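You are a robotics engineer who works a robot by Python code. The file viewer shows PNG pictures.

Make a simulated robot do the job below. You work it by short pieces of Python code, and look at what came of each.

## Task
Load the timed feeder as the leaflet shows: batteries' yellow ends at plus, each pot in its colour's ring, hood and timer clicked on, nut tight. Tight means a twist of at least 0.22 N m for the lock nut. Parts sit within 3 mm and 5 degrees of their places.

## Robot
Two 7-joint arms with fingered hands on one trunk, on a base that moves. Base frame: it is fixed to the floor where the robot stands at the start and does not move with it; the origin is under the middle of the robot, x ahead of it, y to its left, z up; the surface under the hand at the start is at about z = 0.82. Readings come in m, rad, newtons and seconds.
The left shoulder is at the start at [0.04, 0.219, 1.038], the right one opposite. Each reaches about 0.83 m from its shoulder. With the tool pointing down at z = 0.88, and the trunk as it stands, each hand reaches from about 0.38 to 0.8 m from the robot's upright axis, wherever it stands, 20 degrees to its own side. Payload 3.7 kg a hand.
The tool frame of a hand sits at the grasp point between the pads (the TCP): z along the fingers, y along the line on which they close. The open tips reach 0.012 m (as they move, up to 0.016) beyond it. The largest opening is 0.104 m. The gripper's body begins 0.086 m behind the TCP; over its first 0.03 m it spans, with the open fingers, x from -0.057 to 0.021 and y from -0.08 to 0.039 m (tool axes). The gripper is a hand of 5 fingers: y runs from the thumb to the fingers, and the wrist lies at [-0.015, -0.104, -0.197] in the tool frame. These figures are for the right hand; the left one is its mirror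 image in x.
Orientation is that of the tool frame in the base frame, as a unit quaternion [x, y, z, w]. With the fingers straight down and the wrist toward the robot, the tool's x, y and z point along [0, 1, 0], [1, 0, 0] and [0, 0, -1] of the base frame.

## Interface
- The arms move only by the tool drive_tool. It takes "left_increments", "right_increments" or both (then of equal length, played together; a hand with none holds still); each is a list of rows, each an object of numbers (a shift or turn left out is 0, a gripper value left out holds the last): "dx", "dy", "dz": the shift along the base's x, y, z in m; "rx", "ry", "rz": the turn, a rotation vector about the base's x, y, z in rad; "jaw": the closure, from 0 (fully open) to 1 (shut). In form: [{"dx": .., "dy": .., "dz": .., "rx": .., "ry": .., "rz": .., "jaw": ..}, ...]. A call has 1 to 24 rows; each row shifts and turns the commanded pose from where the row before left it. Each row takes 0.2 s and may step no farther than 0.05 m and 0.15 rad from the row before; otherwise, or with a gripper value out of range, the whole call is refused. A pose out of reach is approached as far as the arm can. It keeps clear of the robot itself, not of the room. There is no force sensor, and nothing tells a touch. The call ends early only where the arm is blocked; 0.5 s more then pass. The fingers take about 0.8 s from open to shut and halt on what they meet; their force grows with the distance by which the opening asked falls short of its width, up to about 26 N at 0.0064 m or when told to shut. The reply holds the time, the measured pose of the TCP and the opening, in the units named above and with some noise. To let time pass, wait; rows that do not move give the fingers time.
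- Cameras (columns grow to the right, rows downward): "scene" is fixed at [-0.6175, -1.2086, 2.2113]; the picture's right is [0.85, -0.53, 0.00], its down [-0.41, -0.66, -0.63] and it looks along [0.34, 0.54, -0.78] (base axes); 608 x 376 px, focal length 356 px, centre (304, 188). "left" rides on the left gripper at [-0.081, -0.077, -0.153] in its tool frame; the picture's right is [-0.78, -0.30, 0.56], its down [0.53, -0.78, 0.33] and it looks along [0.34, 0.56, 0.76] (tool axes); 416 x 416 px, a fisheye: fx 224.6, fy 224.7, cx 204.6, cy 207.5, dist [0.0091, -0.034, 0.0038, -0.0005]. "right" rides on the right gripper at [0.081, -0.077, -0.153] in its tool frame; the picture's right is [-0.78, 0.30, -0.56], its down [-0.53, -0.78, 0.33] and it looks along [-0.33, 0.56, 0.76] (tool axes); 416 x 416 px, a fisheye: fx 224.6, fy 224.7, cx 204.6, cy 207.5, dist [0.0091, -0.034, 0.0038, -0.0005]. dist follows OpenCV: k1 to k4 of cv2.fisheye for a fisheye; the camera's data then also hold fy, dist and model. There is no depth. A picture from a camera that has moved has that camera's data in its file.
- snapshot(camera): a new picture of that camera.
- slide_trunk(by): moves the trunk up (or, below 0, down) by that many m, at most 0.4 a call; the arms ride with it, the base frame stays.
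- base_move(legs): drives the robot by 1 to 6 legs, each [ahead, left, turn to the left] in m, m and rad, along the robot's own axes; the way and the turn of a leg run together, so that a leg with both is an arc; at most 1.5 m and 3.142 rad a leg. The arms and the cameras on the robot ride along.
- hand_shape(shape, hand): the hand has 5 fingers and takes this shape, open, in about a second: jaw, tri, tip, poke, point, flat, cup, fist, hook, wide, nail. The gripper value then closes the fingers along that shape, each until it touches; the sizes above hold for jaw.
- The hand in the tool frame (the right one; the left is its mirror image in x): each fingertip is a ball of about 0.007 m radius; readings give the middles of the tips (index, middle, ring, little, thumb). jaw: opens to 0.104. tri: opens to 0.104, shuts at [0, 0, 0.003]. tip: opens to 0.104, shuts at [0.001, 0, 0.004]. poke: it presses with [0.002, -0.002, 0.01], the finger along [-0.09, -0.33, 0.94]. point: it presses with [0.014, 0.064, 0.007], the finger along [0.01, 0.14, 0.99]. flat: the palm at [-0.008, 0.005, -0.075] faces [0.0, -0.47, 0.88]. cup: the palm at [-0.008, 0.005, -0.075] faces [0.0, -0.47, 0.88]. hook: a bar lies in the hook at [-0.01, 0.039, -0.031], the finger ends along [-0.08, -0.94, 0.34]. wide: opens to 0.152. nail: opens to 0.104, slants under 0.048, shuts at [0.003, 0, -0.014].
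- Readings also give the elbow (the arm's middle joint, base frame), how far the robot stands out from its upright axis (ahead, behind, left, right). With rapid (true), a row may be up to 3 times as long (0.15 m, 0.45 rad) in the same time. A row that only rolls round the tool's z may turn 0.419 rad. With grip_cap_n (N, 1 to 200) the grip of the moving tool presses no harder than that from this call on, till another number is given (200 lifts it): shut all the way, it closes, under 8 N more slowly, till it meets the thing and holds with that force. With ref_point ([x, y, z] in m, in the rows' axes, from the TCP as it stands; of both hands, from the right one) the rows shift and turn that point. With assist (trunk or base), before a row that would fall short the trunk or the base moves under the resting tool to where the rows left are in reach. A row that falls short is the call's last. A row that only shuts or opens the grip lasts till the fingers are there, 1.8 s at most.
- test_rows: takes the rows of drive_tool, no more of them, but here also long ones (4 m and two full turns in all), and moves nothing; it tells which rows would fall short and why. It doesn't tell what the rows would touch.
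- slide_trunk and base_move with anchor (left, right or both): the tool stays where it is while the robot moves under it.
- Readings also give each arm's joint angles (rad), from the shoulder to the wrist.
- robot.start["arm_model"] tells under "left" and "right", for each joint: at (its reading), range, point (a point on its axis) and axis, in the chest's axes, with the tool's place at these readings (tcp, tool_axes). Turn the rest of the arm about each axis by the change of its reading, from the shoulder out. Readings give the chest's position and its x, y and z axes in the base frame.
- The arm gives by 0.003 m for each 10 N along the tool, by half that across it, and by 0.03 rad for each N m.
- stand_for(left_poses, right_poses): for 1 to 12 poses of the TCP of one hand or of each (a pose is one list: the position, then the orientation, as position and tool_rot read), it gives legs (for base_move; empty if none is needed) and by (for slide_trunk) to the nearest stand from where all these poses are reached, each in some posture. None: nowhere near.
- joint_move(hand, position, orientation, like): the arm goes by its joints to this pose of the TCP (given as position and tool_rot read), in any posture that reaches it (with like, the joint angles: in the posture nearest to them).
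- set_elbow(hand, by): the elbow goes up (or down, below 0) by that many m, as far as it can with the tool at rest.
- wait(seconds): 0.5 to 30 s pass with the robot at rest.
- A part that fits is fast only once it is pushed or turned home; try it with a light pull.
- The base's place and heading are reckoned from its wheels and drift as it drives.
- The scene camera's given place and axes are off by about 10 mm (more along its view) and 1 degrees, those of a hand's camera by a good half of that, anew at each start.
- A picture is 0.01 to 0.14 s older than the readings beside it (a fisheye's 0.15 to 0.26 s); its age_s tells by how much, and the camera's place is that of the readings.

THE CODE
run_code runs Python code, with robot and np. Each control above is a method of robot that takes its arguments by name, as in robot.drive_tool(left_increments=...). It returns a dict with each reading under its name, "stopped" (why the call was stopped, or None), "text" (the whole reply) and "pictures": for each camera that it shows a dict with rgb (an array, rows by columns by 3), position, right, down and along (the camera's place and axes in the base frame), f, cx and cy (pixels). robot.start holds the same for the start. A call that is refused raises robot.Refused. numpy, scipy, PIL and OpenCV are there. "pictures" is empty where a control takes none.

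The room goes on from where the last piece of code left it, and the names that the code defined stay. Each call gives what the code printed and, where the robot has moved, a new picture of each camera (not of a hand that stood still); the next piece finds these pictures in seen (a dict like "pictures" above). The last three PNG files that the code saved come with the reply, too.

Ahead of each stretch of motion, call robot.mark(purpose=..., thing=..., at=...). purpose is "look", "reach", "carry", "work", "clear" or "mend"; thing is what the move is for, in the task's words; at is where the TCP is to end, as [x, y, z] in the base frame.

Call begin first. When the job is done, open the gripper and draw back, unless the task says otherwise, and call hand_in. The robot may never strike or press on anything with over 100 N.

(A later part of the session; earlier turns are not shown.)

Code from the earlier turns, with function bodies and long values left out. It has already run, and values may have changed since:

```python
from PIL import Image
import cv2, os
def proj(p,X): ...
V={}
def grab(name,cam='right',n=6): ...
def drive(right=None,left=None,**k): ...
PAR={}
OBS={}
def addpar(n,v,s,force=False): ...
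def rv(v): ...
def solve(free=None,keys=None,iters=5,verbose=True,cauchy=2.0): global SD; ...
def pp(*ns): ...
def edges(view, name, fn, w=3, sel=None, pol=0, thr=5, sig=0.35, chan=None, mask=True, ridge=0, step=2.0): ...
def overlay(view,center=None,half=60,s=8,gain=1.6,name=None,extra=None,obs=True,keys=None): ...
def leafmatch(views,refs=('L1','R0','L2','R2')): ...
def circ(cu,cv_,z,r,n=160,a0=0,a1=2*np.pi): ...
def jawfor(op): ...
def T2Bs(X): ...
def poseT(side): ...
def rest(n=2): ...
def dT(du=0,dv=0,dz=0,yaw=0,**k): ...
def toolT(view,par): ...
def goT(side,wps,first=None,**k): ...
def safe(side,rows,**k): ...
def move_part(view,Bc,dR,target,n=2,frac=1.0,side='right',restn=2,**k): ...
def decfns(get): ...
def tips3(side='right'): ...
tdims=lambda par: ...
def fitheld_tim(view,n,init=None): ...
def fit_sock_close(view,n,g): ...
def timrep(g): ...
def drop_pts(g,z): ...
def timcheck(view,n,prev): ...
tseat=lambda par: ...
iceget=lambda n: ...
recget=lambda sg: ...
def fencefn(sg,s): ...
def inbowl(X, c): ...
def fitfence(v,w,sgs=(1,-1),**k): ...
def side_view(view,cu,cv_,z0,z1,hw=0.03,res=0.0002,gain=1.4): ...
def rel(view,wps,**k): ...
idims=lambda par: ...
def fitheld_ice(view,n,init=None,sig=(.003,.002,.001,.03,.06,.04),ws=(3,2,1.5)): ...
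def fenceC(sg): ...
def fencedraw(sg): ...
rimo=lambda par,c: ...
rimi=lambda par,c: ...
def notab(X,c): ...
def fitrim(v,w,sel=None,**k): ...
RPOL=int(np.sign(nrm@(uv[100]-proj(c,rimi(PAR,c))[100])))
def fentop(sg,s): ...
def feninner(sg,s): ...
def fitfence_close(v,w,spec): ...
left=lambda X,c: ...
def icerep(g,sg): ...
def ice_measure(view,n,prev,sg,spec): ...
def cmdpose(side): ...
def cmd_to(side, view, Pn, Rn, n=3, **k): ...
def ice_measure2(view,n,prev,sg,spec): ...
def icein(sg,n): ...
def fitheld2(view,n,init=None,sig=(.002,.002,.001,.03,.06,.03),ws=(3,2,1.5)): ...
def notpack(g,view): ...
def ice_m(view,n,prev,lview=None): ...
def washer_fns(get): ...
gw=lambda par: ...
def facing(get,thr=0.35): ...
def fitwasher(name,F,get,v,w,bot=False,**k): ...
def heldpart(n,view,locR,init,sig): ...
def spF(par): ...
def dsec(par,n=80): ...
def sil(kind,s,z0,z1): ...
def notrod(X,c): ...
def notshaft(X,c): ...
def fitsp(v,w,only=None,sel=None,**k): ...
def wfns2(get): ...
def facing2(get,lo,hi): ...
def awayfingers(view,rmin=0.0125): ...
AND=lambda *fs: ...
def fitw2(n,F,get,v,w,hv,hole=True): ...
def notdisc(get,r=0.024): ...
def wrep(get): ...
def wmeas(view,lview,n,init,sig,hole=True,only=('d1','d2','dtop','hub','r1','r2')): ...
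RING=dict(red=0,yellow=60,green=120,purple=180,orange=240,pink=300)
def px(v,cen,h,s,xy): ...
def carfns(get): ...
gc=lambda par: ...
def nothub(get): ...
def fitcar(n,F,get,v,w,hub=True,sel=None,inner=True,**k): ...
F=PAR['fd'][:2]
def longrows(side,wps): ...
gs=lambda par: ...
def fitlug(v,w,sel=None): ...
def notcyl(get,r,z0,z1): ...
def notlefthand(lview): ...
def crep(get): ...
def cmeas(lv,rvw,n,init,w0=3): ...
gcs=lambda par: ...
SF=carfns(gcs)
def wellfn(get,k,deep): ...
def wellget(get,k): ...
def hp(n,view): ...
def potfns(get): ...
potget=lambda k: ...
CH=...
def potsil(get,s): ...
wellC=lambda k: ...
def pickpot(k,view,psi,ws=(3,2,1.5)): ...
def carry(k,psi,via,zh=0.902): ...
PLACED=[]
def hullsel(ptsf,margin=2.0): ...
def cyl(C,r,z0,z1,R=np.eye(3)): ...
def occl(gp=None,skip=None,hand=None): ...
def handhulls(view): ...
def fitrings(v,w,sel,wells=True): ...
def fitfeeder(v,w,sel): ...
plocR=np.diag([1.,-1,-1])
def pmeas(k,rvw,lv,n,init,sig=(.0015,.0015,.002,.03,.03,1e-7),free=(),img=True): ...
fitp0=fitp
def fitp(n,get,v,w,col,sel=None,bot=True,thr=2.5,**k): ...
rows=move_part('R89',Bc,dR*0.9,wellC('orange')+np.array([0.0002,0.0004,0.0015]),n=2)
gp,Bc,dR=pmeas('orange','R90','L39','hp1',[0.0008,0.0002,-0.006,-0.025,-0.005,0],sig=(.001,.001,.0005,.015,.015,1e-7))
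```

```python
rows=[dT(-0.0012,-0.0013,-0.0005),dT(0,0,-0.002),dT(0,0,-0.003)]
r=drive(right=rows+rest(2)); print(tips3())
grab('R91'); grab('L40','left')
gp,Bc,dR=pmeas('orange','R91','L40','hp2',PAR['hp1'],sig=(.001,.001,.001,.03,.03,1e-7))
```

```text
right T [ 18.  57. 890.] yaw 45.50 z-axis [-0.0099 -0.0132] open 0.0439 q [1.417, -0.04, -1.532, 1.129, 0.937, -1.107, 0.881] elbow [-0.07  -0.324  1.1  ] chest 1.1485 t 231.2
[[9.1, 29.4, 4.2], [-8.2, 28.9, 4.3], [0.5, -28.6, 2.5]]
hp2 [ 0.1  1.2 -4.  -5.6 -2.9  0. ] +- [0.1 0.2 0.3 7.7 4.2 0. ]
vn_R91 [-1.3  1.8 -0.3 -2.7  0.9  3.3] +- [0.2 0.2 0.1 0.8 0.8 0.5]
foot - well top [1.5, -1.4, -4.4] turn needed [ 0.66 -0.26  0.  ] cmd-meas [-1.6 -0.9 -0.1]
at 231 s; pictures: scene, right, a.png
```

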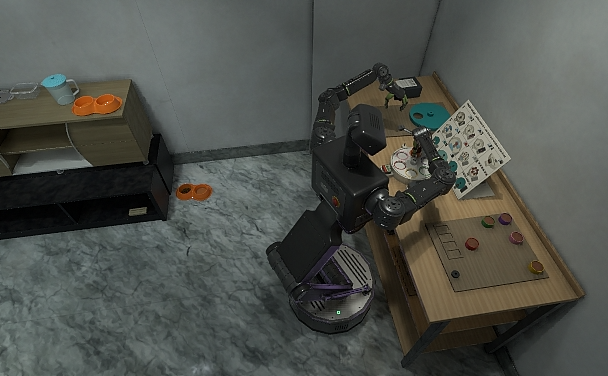

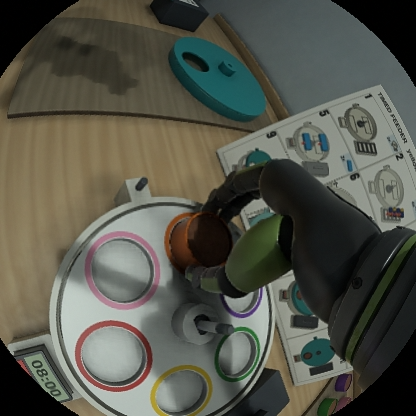

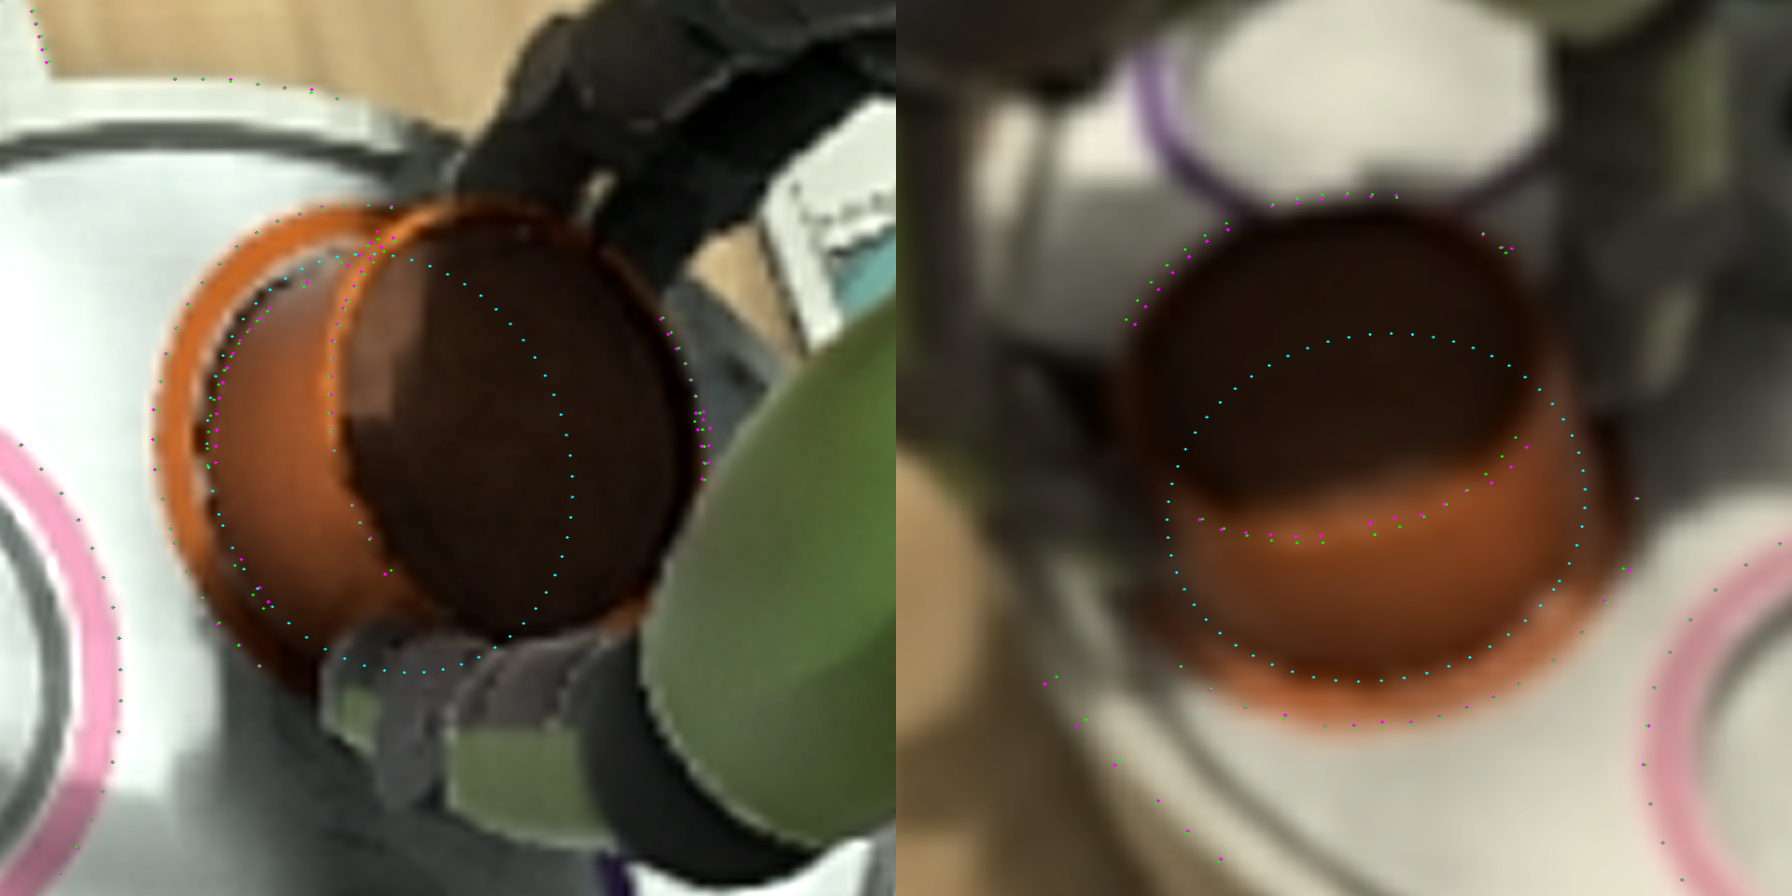

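```python
def seatcheck(k,views,img=True):
    OBS.clear(); n='hpS'+k; addpar(n,[0,0,0.0195,0,0],[.002,.002,.003,.05,.05],force=True)
    gq=lambda par:(wellget(gcs,k)(par)[0]+par[n][:3],rv([par[n][3],par[n][4],0]))
    if k not in PLACED: PLACED.append(k)
    Fp=potfns(gq)
    for w in (3,2,1.5,1.2):
        for v,hand in views:
            fitfeeder(v,min(w,2),occl(hand=hand)); s=hullsel(lambda:handhulls(hand),0.0) if hand else None
            edges(v,n+'mid',Fp['mid'],w=min(w,2),thr=3,ridge=1,step=1.5,sel=s)
            edges(v,n+'top',Fp['top'],w=w,thr=2.5,step=1.5,chan=CH[k],pol=-RPOL,sel=AND(facing2(gq,-2,0.15),*([s] if s else [])))
        solve(free=lambda m:m==n or m in['vn_'+v for v,_ in views],verbose=False)
    print(k,'top over well (mm), tilt (mrad)',(PAR[n]*1000).round(1))
    if img: Image.fromarray(np.hstack([overlay(v,gq(PAR)[0]-[0,0,0.01],48 if v[0]=='R' else 32,8 if v[0]=='R' else 12,1.4) for v,_ in views])).save('b.png')
def release(k,down,up=0.055):
    P0=poseT('right')[0]
    drive(right=[dT(0,0,-down),dT(),{'jaw':jawfor(0.056)}])
    robot.mark(purpose='clear',thing=k+' pot',at=T2Bs(P0+np.array([0,0,up])).tolist())
    drive(right=[dT(0,0,0.006),dT(0,0,0.014),dT(0,0,0.021,jaw=jawfor(0.064)),dT(0,0,up-0.041)]+rest(2))
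release('orange',0.0035,0.06)
grab('R92'); grab('L41','left'); seatcheck('orange',[('R92',None),('L41','R92')])
```

```text
right T [ 17.8  57.6 886.3] yaw 45.43 z-axis [-0.0086 -0.0138] open 0.0562 q [1.414, -0.042, -1.532, 1.122, 0.935, -1.101, 0.88] elbow [-0.069 -0.32   1.101] chest 1.1485 t 232.9
right T [ 16.5  57.5 947.6] yaw 45.30 z-axis [-0.0126 -0.02  ] open 0.0626 q [1.504, -0.047, -1.457, 1.136, 1.005, -1.21, 0.836] elbow [-0.067 -0.317  1.134] chest 1.1485 t 234.2
orange top over well (mm), tilt (mrad) [ -0.8  -0.7  19.3  24.4 -56.1]
at 234 s; pictures: scene, right, b.png
```

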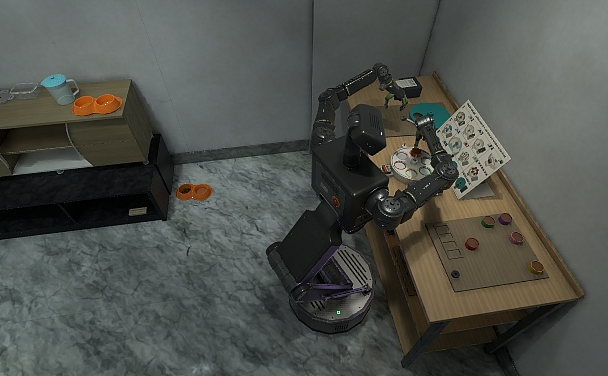

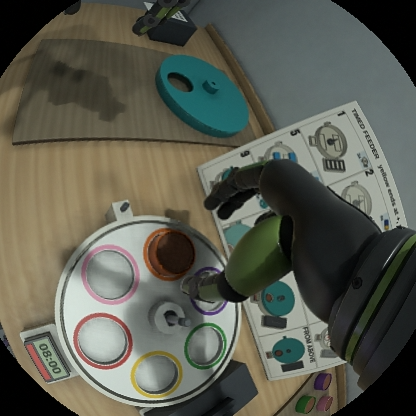

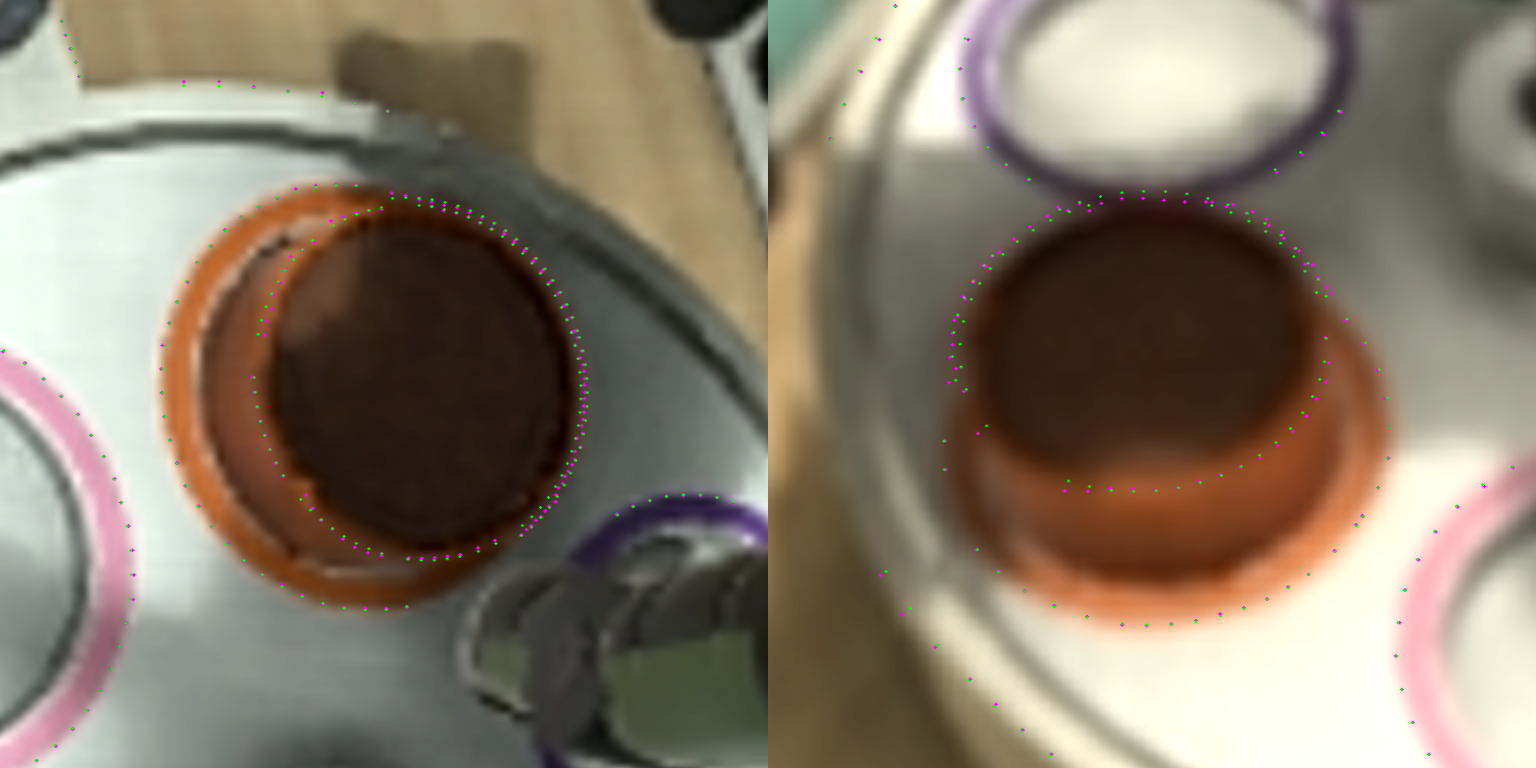

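```python
def gopot(k,psi,via):
    Q=PAR['pot_'+k][:2]; P,R=poseT('right'); y0=np.degrees(np.arctan2(R[1,1],R[0,1]))
    rows=goT('right',via(P,y0,Q)+[(Q[0]-0.004,Q[1]+0.005,0.905,psi),(Q[0],Q[1],0.882,psi)],vmax=0.047,jaw={0:jawfor(0.064)})
    robot.mark(purpose='reach',thing=k+' pot',at=T2Bs([Q[0],Q[1],0.854]).tolist()); print(len(rows))
    safe('right',rows+rest(2))
gopot('pink',15,lambda P,y,Q:[(0.055,-0.05,0.965,38),(0.10,-0.26,0.96,28),(0.21,-0.42,0.935,18)])
grab('R93'); grab('L42','left'); seatcheck('orange',[('L42',None)])
overlay('R93',name='a.png',obs=False,gain=1.3,extra=[potfns(potget(k))['top'](PAR,None)[::4] for k in RING if k not in PLACED])
```

```text
17
right T [ 284.6 -487.5  882.1] yaw 14.74 z-axis [0.0053 0.0053] open 0.0626 q [1.349, 1.031, -1.426, 1.124, 1.316, -0.843, 0.291] elbow [-0.087 -0.644  1.108] chest 1.1451 t 238.9
orange top over well (mm), tilt (mrad) [-1.8  1.  21.8  6.1 -4.3]
at 239 s; pictures: scene, right, b.png, a.png
```

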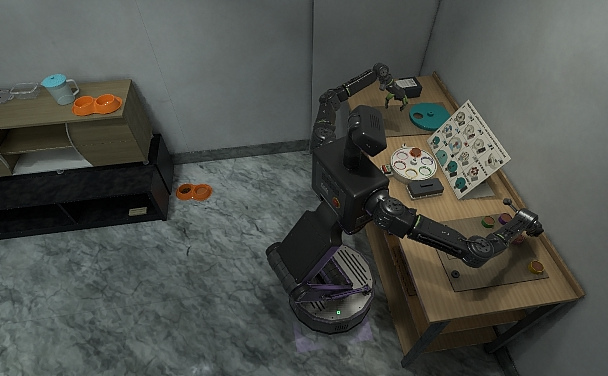

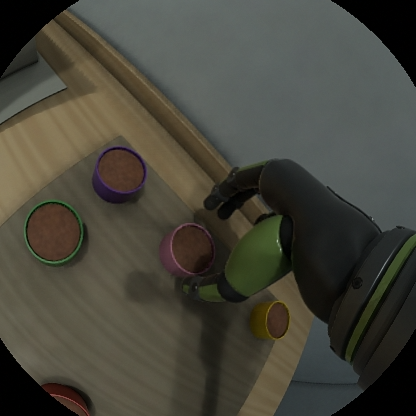

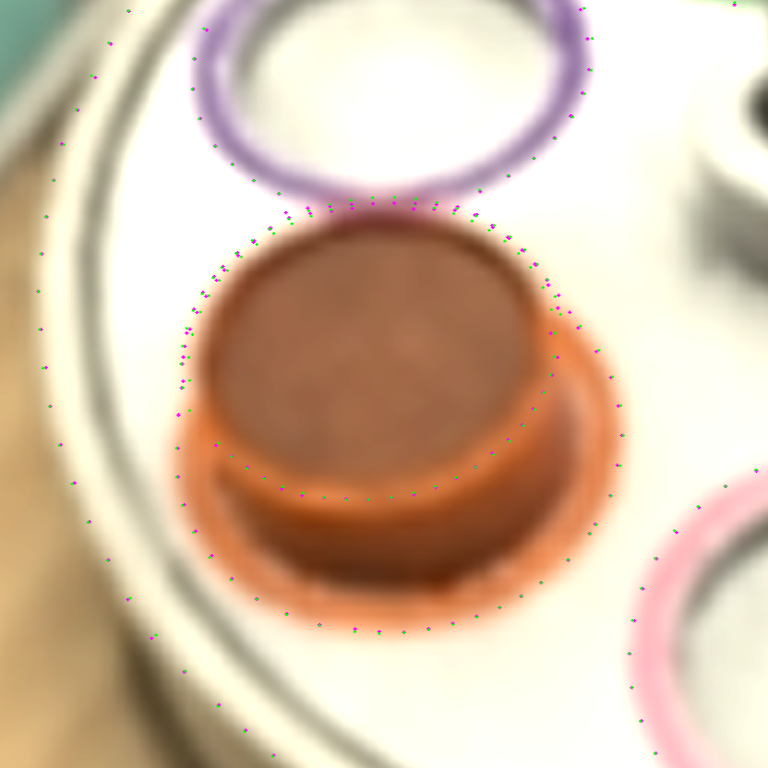

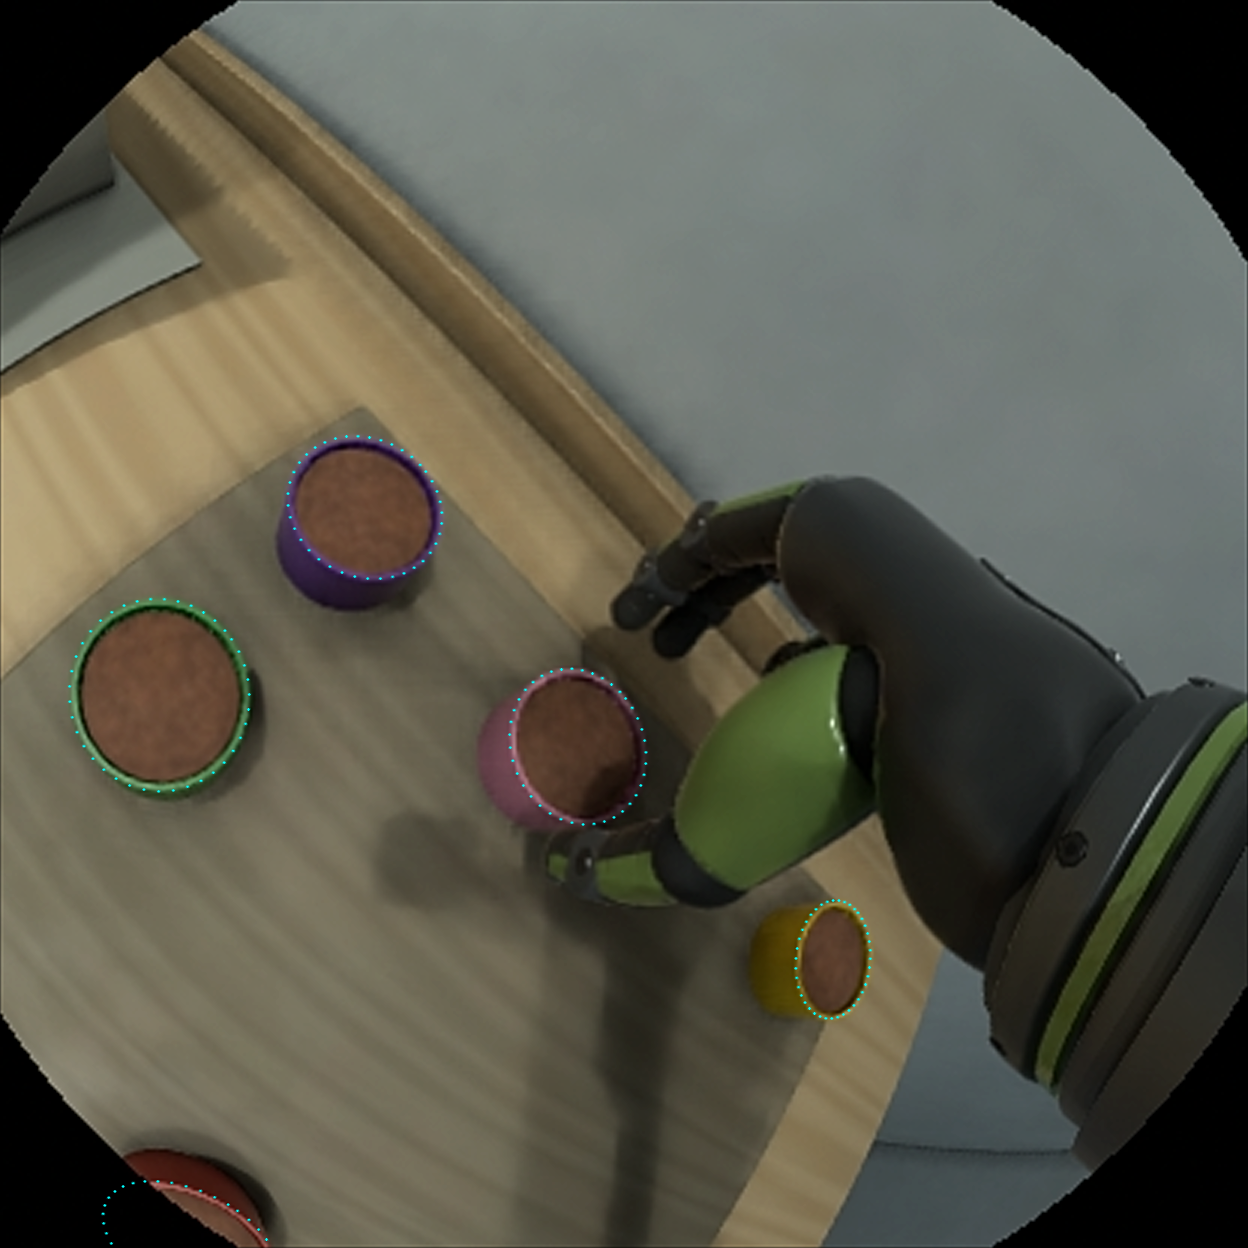

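```python
op=pickpot('pink','R93',15); print(op)
if 0.040<op<0.052:
    carry('pink',42,lambda P,y,Pn:[(P[0]-0.006,P[1]+0.004,0.90,y),(0.13,-0.32,0.95,25),(-0.005,-0.10,0.964,38),(Pn[0]+0.003,Pn[1]-0.022,0.956,42)],zh=0.899)
    grab('R94'); grab('L43','left')
    gp,Bc,dR=pmeas('pink','R94','L43','hp3',[0.0005,0.0005,-0.005,-0.015,0,0])
```

```text
pot_pink [ 284.2 -488. ] +- [0.1 0.1]
right T [ 281.7 -487.6  854.3] yaw 14.80 z-axis [-0.0059 -0.0008] open 0.0626 q [1.297, 1.012, -1.429, 1.098, 1.309, -0.799, 0.29] elbow [-0.081 -0.638  1.098] chest 1.1451 t 240.2
err [ 1.8 -0.8 -0.3]
right T [ 282.  -487.7  854.4] yaw 14.82 z-axis [-0.0064 -0.0031] open 0.0429 q [1.297, 1.011, -1.429, 1.096, 1.309, -0.798, 0.291] elbow [-0.081 -0.638  1.098] chest 1.1451 t 241.5
[[9.0, 29.7, 3.7], [-7.6, 30.7, 4.5], [0.1, -29.7, 2.8]]
0.0429
21
right T [-54.7  52.8 898. ] yaw 42.24 z-axis [-0.005   0.0064] open 0.0429 q [1.429, -0.042, -1.566, 1.396, 0.836, -1.267, 1.19] elbow [-0.071 -0.321  1.103] chest 1.1468 t 247.0
[[9.0, 29.7, 3.7], [-7.6, 30.7, 4.5], [0.7, -28.8, 3.2]]
hp3 [ -1.5   0.5  -4.5 -39.5  22.9   0. ] +- [0.1 0.2 0.3 7.  4.8 0. ]
vn_R94 [-1.9  0.1 -1.4 -1.7  2.1  4.1] +- [0.2 0.2 0.1 0.8 0.8 0.5]
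foot - well top [0.7, -1.0, 5.2] turn needed [-2.9   0.56  0.  ] cmd-meas [-0.3  0.4  1.3]
at 247 s; pictures: scene, right, a.png
```

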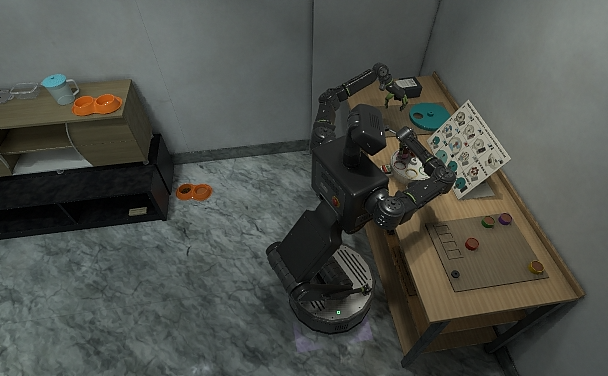

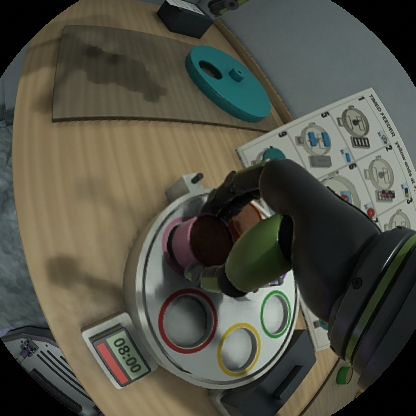

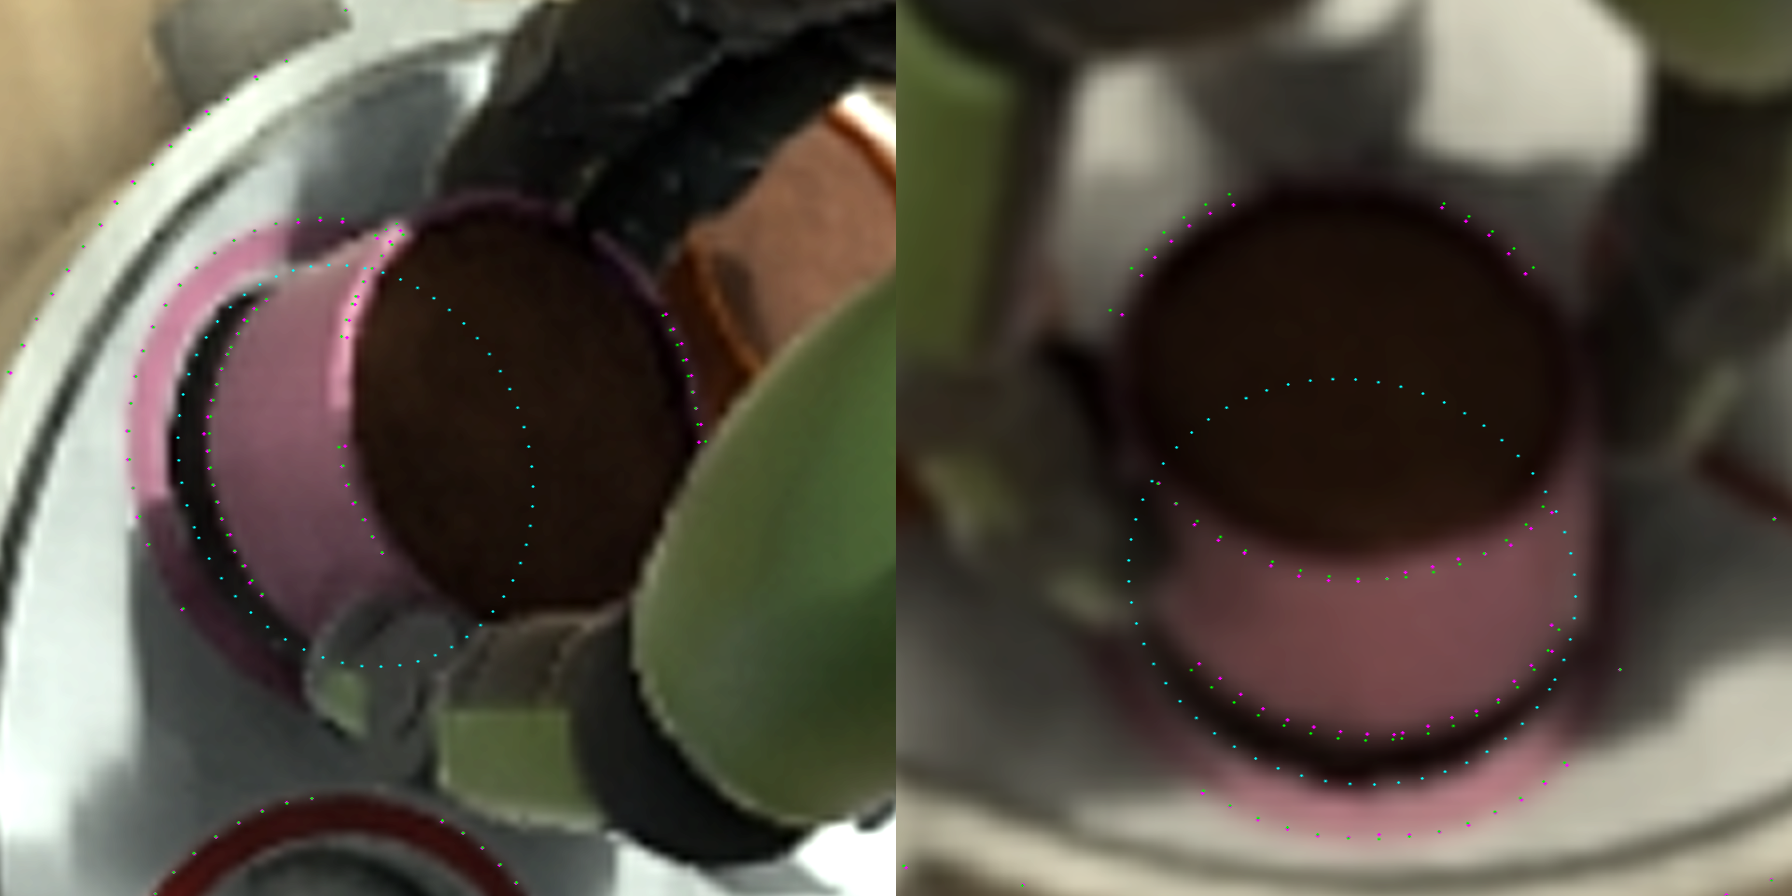

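```python
NV=[95,44,4]
def nextviews():
    a,b,c='R%d'%NV[0],'L%d'%NV[1],'hp%d'%NV[2]; NV[0]+=1; NV[1]+=1; NV[2]+=1; grab(a); grab(b,'left'); return a,b,c
def insert(k,view,n,Bc,dR):
    Wc_=wellC(k)
    for it in range(3):
        e=Bc-Wc_
        if np.hypot(*e[:2])<0.0009 and np.linalg.norm(dR)<0.035 and e[2]<0.008: break
        if it and np.hypot(*e[:2])<0.0022: break
        drive(right=move_part(view,Bc,dR*0.7,Wc_+np.array([0.15*e[0],0.15*e[1],0.0025]),n=1 if e[2]<0.007 else 2)+rest(2))
        view,lv,n2=nextviews(); gp,Bc,dR=pmeas(k,view,lv,n2,PAR[n],sig=(.001,.001,.0007,.02,.02,1e-7)); n=n2
    e=Bc-Wc_
    drive(right=[dT(-0.85*e[0],-0.85*e[1],-(e[2]-0.001)*0.7),dT(0,0,-(e[2]-0.001)*0.3-0.002),dT(0,0,-0.003)]+rest(2)); print(tips3())
    view,lv,n2=nextviews(); gp,Bc,dR=pmeas(k,view,lv,n2,PAR[n],sig=(.001,.001,.001,.03,.03,1e-7))
    P,R=toolT(view,PAR); foot=(P+R@PAR[n][:3])[2]-PAR['pq'][2]-Wc_[2]; print('foot by the earlier in-hand fit',round(foot*1000,1))
    return view,n2,Bc,dR
view,n,Bc,dR=insert('pink','R94','hp3',Bc,dR)
```

```text
right T [-57.8  53.1 896.4] yaw 42.07 z-axis [-0.008  -0.0309] open 0.0429 q [1.436, -0.07, -1.567, 1.353, 0.864, -1.29, 1.159] elbow [-0.074 -0.314  1.107] chest 1.1468 t 247.8
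hp4 [ -1.3   0.7  -4.5 -36.6  24.8   0. ] +- [0.1 0.2 0.3 6.8 4.5 0. ]
vn_R95 [-0.1 -0.6  1.2 -1.7  2.1 -0.1] +- [0.2 0.2 0.1 0.8 0.8 0.5]
foot - well top [0.7, -1.3, 2.9] turn needed [-0.59  0.22  0.  ] cmd-meas [2.5 1.8 0.3]
right T [-54.9  54.8 888.2] yaw 42.17 z-axis [-0.0074 -0.0322] open 0.0428 q [1.422, -0.073, -1.574, 1.34, 0.852, -1.276, 1.157] elbow [-0.073 -0.312  1.102] chest 1.1468 t 248.9
[[9.0, 29.7, 3.7], [-8.1, 29.0, 3.8], [0.7, -28.8, 3.2]]
hp5 [ -1.6   0.9  -4.3 -11.4  33.6   0. ] +- [0.2 0.2 0.3 8.2 5.7 0. ]
vn_R96 [-0.8 -0.2 -0.8 -1.7  2.5  2.8] +- [0.2 0.2 0.1 0.8 0.7 0.5]
foot - well top [1.5, -0.2, -4.4] turn needed [-0.03 -1.15  0.  ] cmd-meas [-1.   1.3  1.3]
foot by the earlier in-hand fit -4.2
at 249 s; pictures: scene, right, a.png
```

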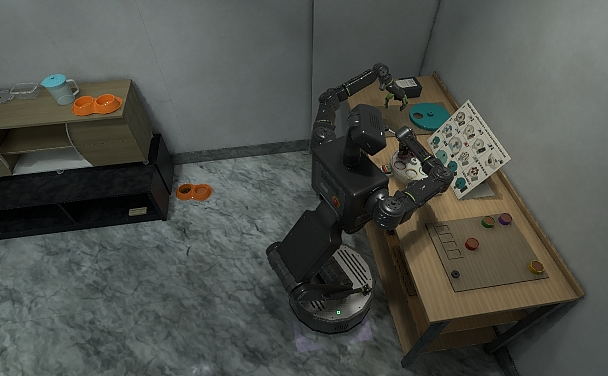

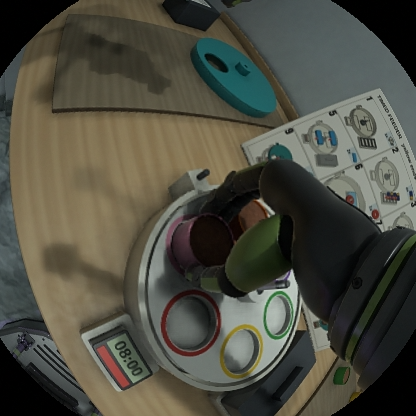

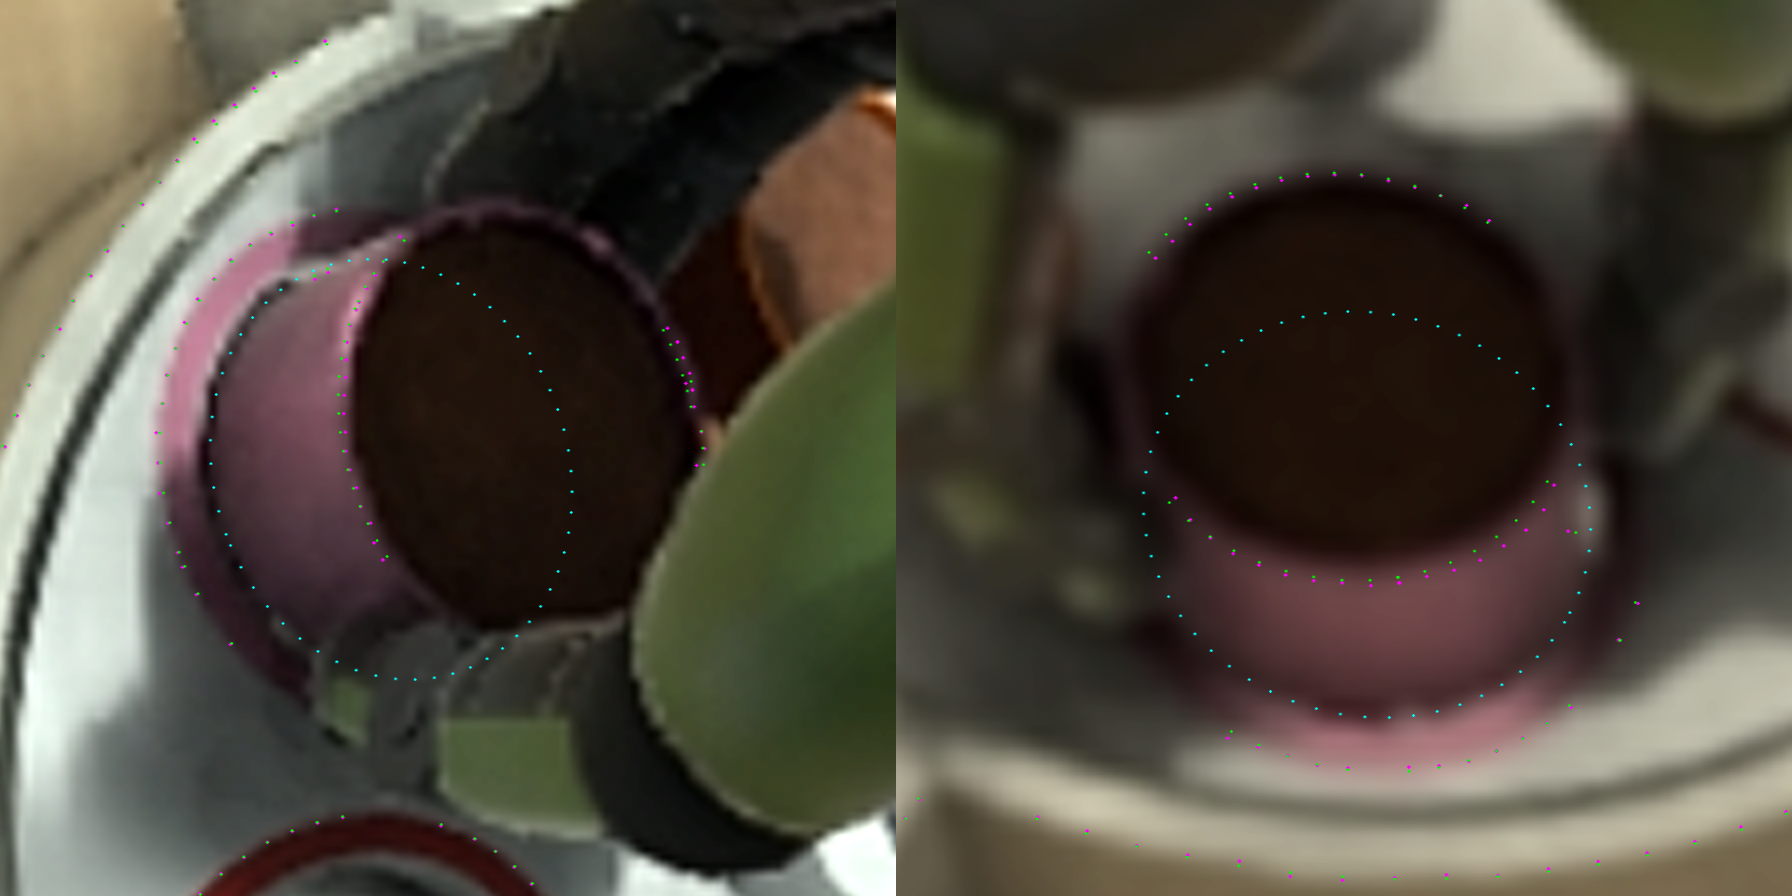

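```python
def release_go(k,down,k2,psi,via):
    drive(right=[dT(0,0,-down),dT(),{'jaw':jawfor(0.055)}])
    if k not in PLACED: PLACED.append(k)
    Q=PAR['pot_'+k2][:2]; P,R=poseT('right'); y0=np.degrees(np.arctan2(R[1,1],R[0,1]))
    robot.mark(purpose='clear',thing=k+' pot',at=T2Bs(P+np.array([0,0,0.03])).tolist())
    drive(right=[dT(0,0,0.008),dT(0,0,0.020)])
    P,R=poseT('right')
    rows=goT('right',[(P[0],P[1]-0.004,0.95,y0)]+via(P,y0,Q)+[(Q[0]-0.003,Q[1]+0.005,0.905,psi),(Q[0],Q[1],0.882,psi)],vmax=0.047,jaw={1:jawfor(0.064)})
    robot.mark(purpose='reach',thing=k2+' pot',at=T2Bs([Q[0],Q[1],0.854]).tolist()); print(len(rows))
    safe('right',rows+rest(2))
release_go('pink',0.0035,'red',25,lambda P,y,Q:[(-0.03,-0.07,0.965,38),(0.05,-0.30,0.95,30)])
view,lv,_=nextviews(); seatcheck('pink',[(lv,None)])
overlay(lv,np.r_[F,0.88],70,8,1.1,name='a.png',obs=False)
```

```text
right T [-55.1  55.5 885.5] yaw 42.08 z-axis [-0.0068 -0.0301] open 0.0547 q [1.417, -0.075, -1.578, 1.339, 0.846, -1.272, 1.159] elbow [-0.075 -0.314  1.098] chest 1.1468 t 250.6
right T [-54.8  55.5 914. ] yaw 41.95 z-axis [-0.0064 -0.0316] open 0.0547 q [1.457, -0.068, -1.536, 1.358, 0.883, -1.318, 1.138] elbow [-0.072 -0.314  1.113] chest 1.1468 t 251.5
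17
right T [  78.6 -483.5  881.8] yaw 25.31 z-axis [-0.0008  0.008 ] open 0.0651 q [1.199, 1.56, -1.44, 2.058, 1.079, -0.796, 0.642] elbow [-0.208 -0.755  1.144] chest 1.1492 t 255.9
pink top over well (mm), tilt (mrad) [-0.7  0.8 21.3  2.9 -2.6]
at 256 s; pictures: scene, right, b.png, a.png
```

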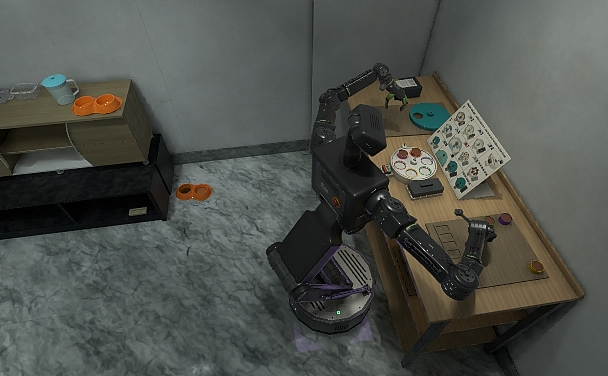

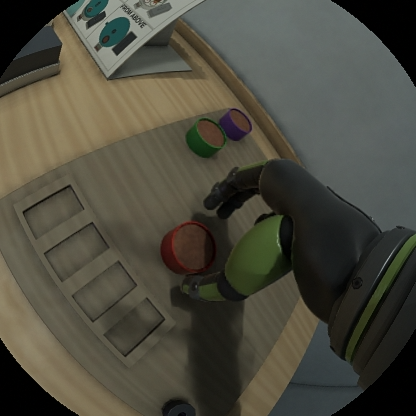

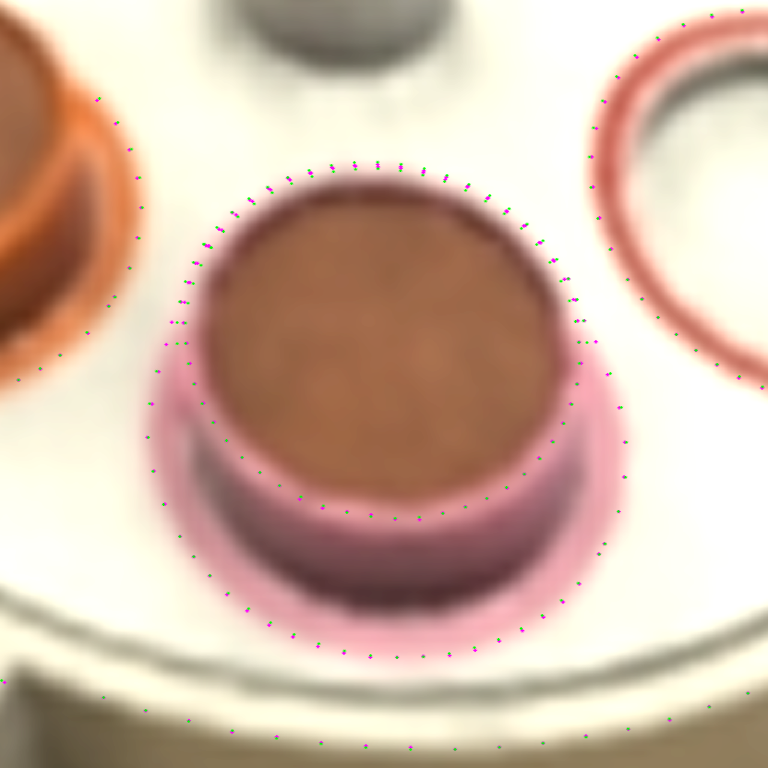

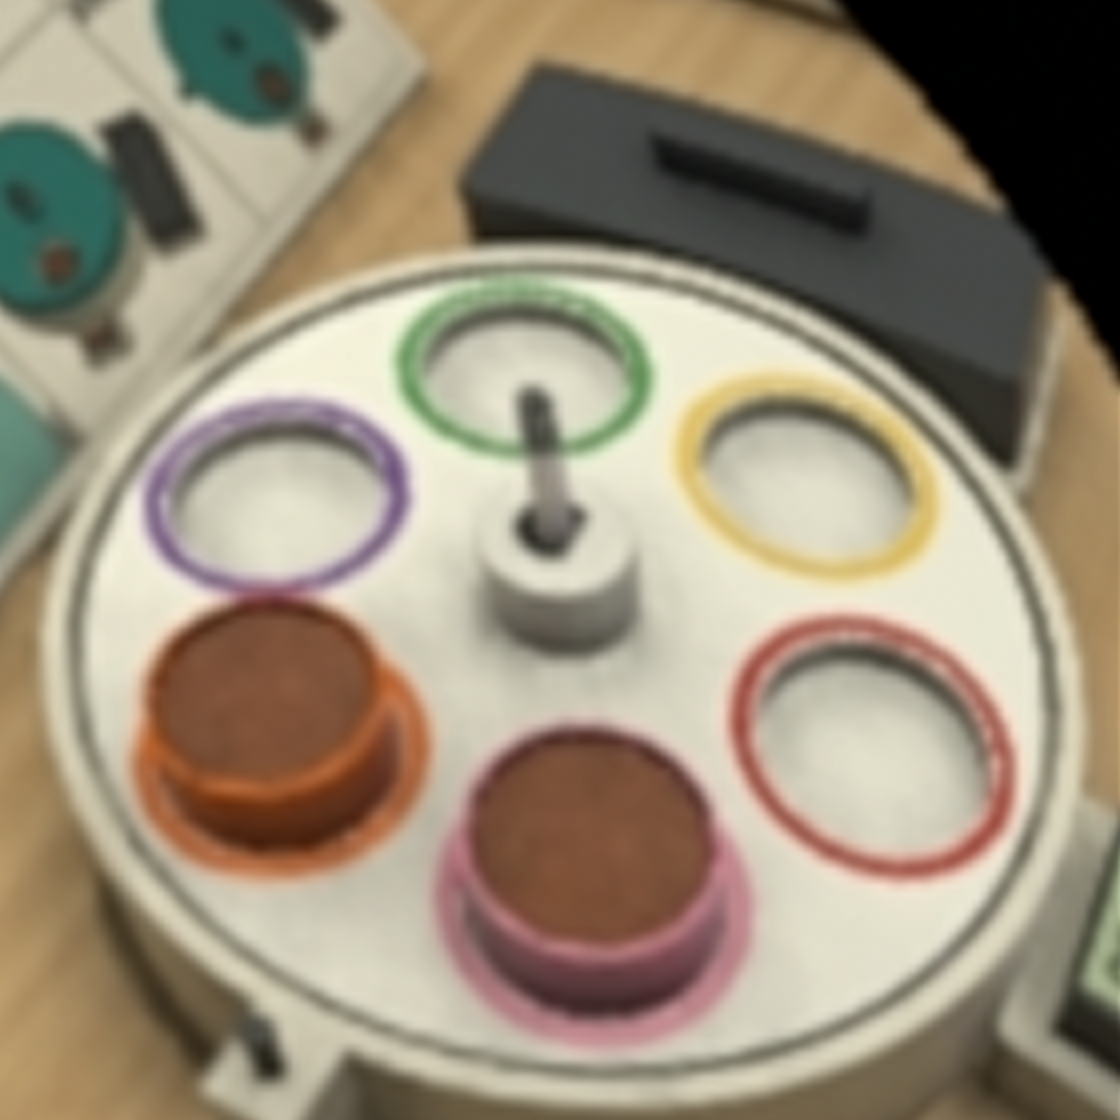

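```python
op=pickpot('red',view,25); print(op)
if 0.040<op<0.052:
    carry('red',24,lambda P,y,Pn:[(P[0],P[1]+0.006,0.895,y),(0.03,-0.31,0.94,25),(-0.065,-0.13,0.945,24),(Pn[0],Pn[1]-0.018,0.935,24)],zh=0.899)
    view,lv,n=nextviews()
    gp,Bc,dR=pmeas('red',view,lv,n,[0.0,0.0005,-0.005,-0.025,0,0])
```

```text
pot_red [  80.9 -483.4] +- [0.1 0.1]
right T [  79.4 -483.6  853.7] yaw 25.26 z-axis [ 0.0041 -0.0035] open 0.0651 q [1.147, 1.525, -1.471, 2.026, 0.983, -0.742, 0.703] elbow [-0.196 -0.751  1.135] chest 1.1492 t 257.1
err [ 0.9 -0.2  0.3]
right T [  79.4 -483.8  853.7] yaw 25.24 z-axis [ 0.0042 -0.0037] open 0.0434 q [1.147, 1.527, -1.473, 2.028, 0.981, -0.742, 0.703] elbow [-0.196 -0.751  1.135] chest 1.1491 t 258.2
[[8.5, 26.4, 4.2], [-9.1, 28.2, 3.9], [-0.5, -29.6, 3.2]]
0.0434
17
right T [-90.2 -10.6 899.7] yaw 24.04 z-axis [-0.0048  0.0013] open 0.0425 q [1.401, 0.019, -1.564, 1.686, 0.756, -1.621, 1.607] elbow [-0.063 -0.339  1.094] chest 1.1491 t 263.1
[[8.5, 26.4, 4.2], [-8.6, 28.1, 4.2], [-0.5, -29.6, 3.2]]
hp7 [ -2.1  -0.2  -3.8 -20.  -34.9   0. ] +- [0.2 0.2 0.3 7.3 5.  0. ]
vn_R98 [ 0.5  0.2 -0.1 -1.6  1.   1.3] +- [0.2 0.2 0.2 0.8 0.7 0.4]
foot - well top [0.6, -5.0, 6.5] turn needed [ 1.32  1.57 -0.  ] cmd-meas [ 1.3  1.1 -0.5]
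at 263 s; pictures: scene, right, a.png
```

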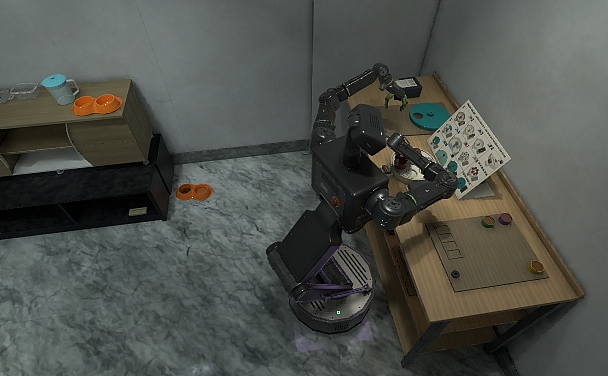

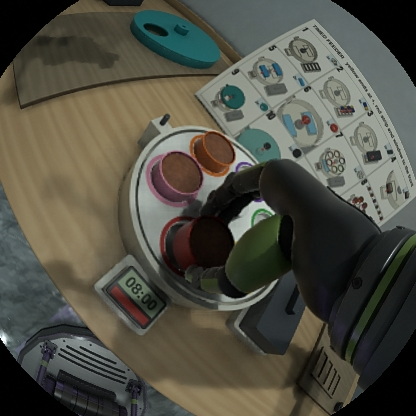

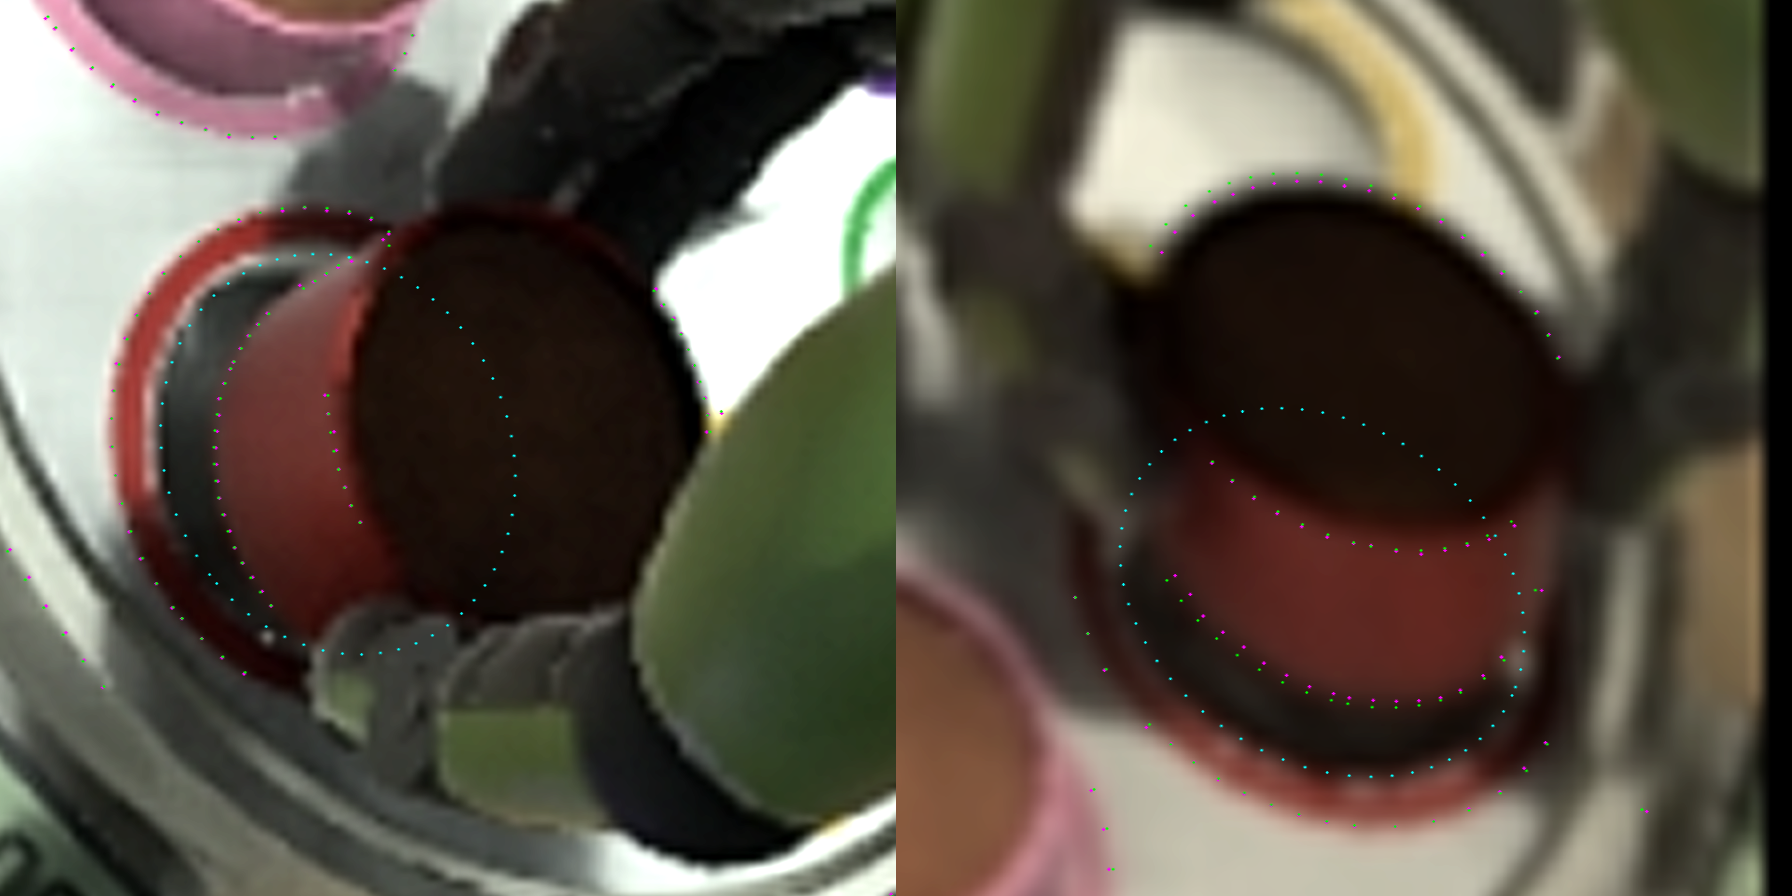

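```python
view,n,Bc,dR=insert('red',view,n,Bc,dR)
```

```text
right T [-90.2  -7.1 895.4] yaw 24.08 z-axis [-0.0197  0.0116] open 0.0418 q [1.391, 0.021, -1.559, 1.674, 0.756, -1.602, 1.604] elbow [-0.061 -0.339  1.09 ] chest 1.1491 t 263.9
hp8 [-2.7 -0.  -3.7  1.5 14.4  0. ] +- [0.1 0.2 0.3 7.4 4.1 0. ]
vn_R99 [ 1.8  0.1  0.3 -2.9  1.4  2.2] +- [0.2 0.2 0.2 0.8 0.7 0.4]
foot - well top [0.6, -1.9, 2.4] turn needed [-1.33 -1.56  0.  ] cmd-meas [ 1.2  1.5 -0.1]
right T [-88.9  -4.1 888.4] yaw 23.98 z-axis [-0.0208  0.0111] open 0.0417 q [1.379, 0.012, -1.567, 1.655, 0.744, -1.59, 1.602] elbow [-0.066 -0.34   1.087] chest 1.1491 t 265.0
[[8.5, 26.4, 4.2], [-9.9, 28.1, 3.6], [-0.5, -29.6, 3.2]]
hp9 [-3.4  0.3 -3.1 12.7  0.1  0. ] +- [0.2 0.2 0.3 8.7 6.6 0. ]
vn_R100 [ 0.6  1.2 -0.8  0.   0.6  0.5] +- [0.2 0.2 0.1 0.8 0.7 0.4]
foot - well top [0.7, 0.7, -5.3] turn needed [-0.35 -1.84  0.  ] cmd-meas [-0.7  0.   0.5]
foot by the earlier in-hand fit -4.7
at 265 s; pictures: scene, right, a.png
```

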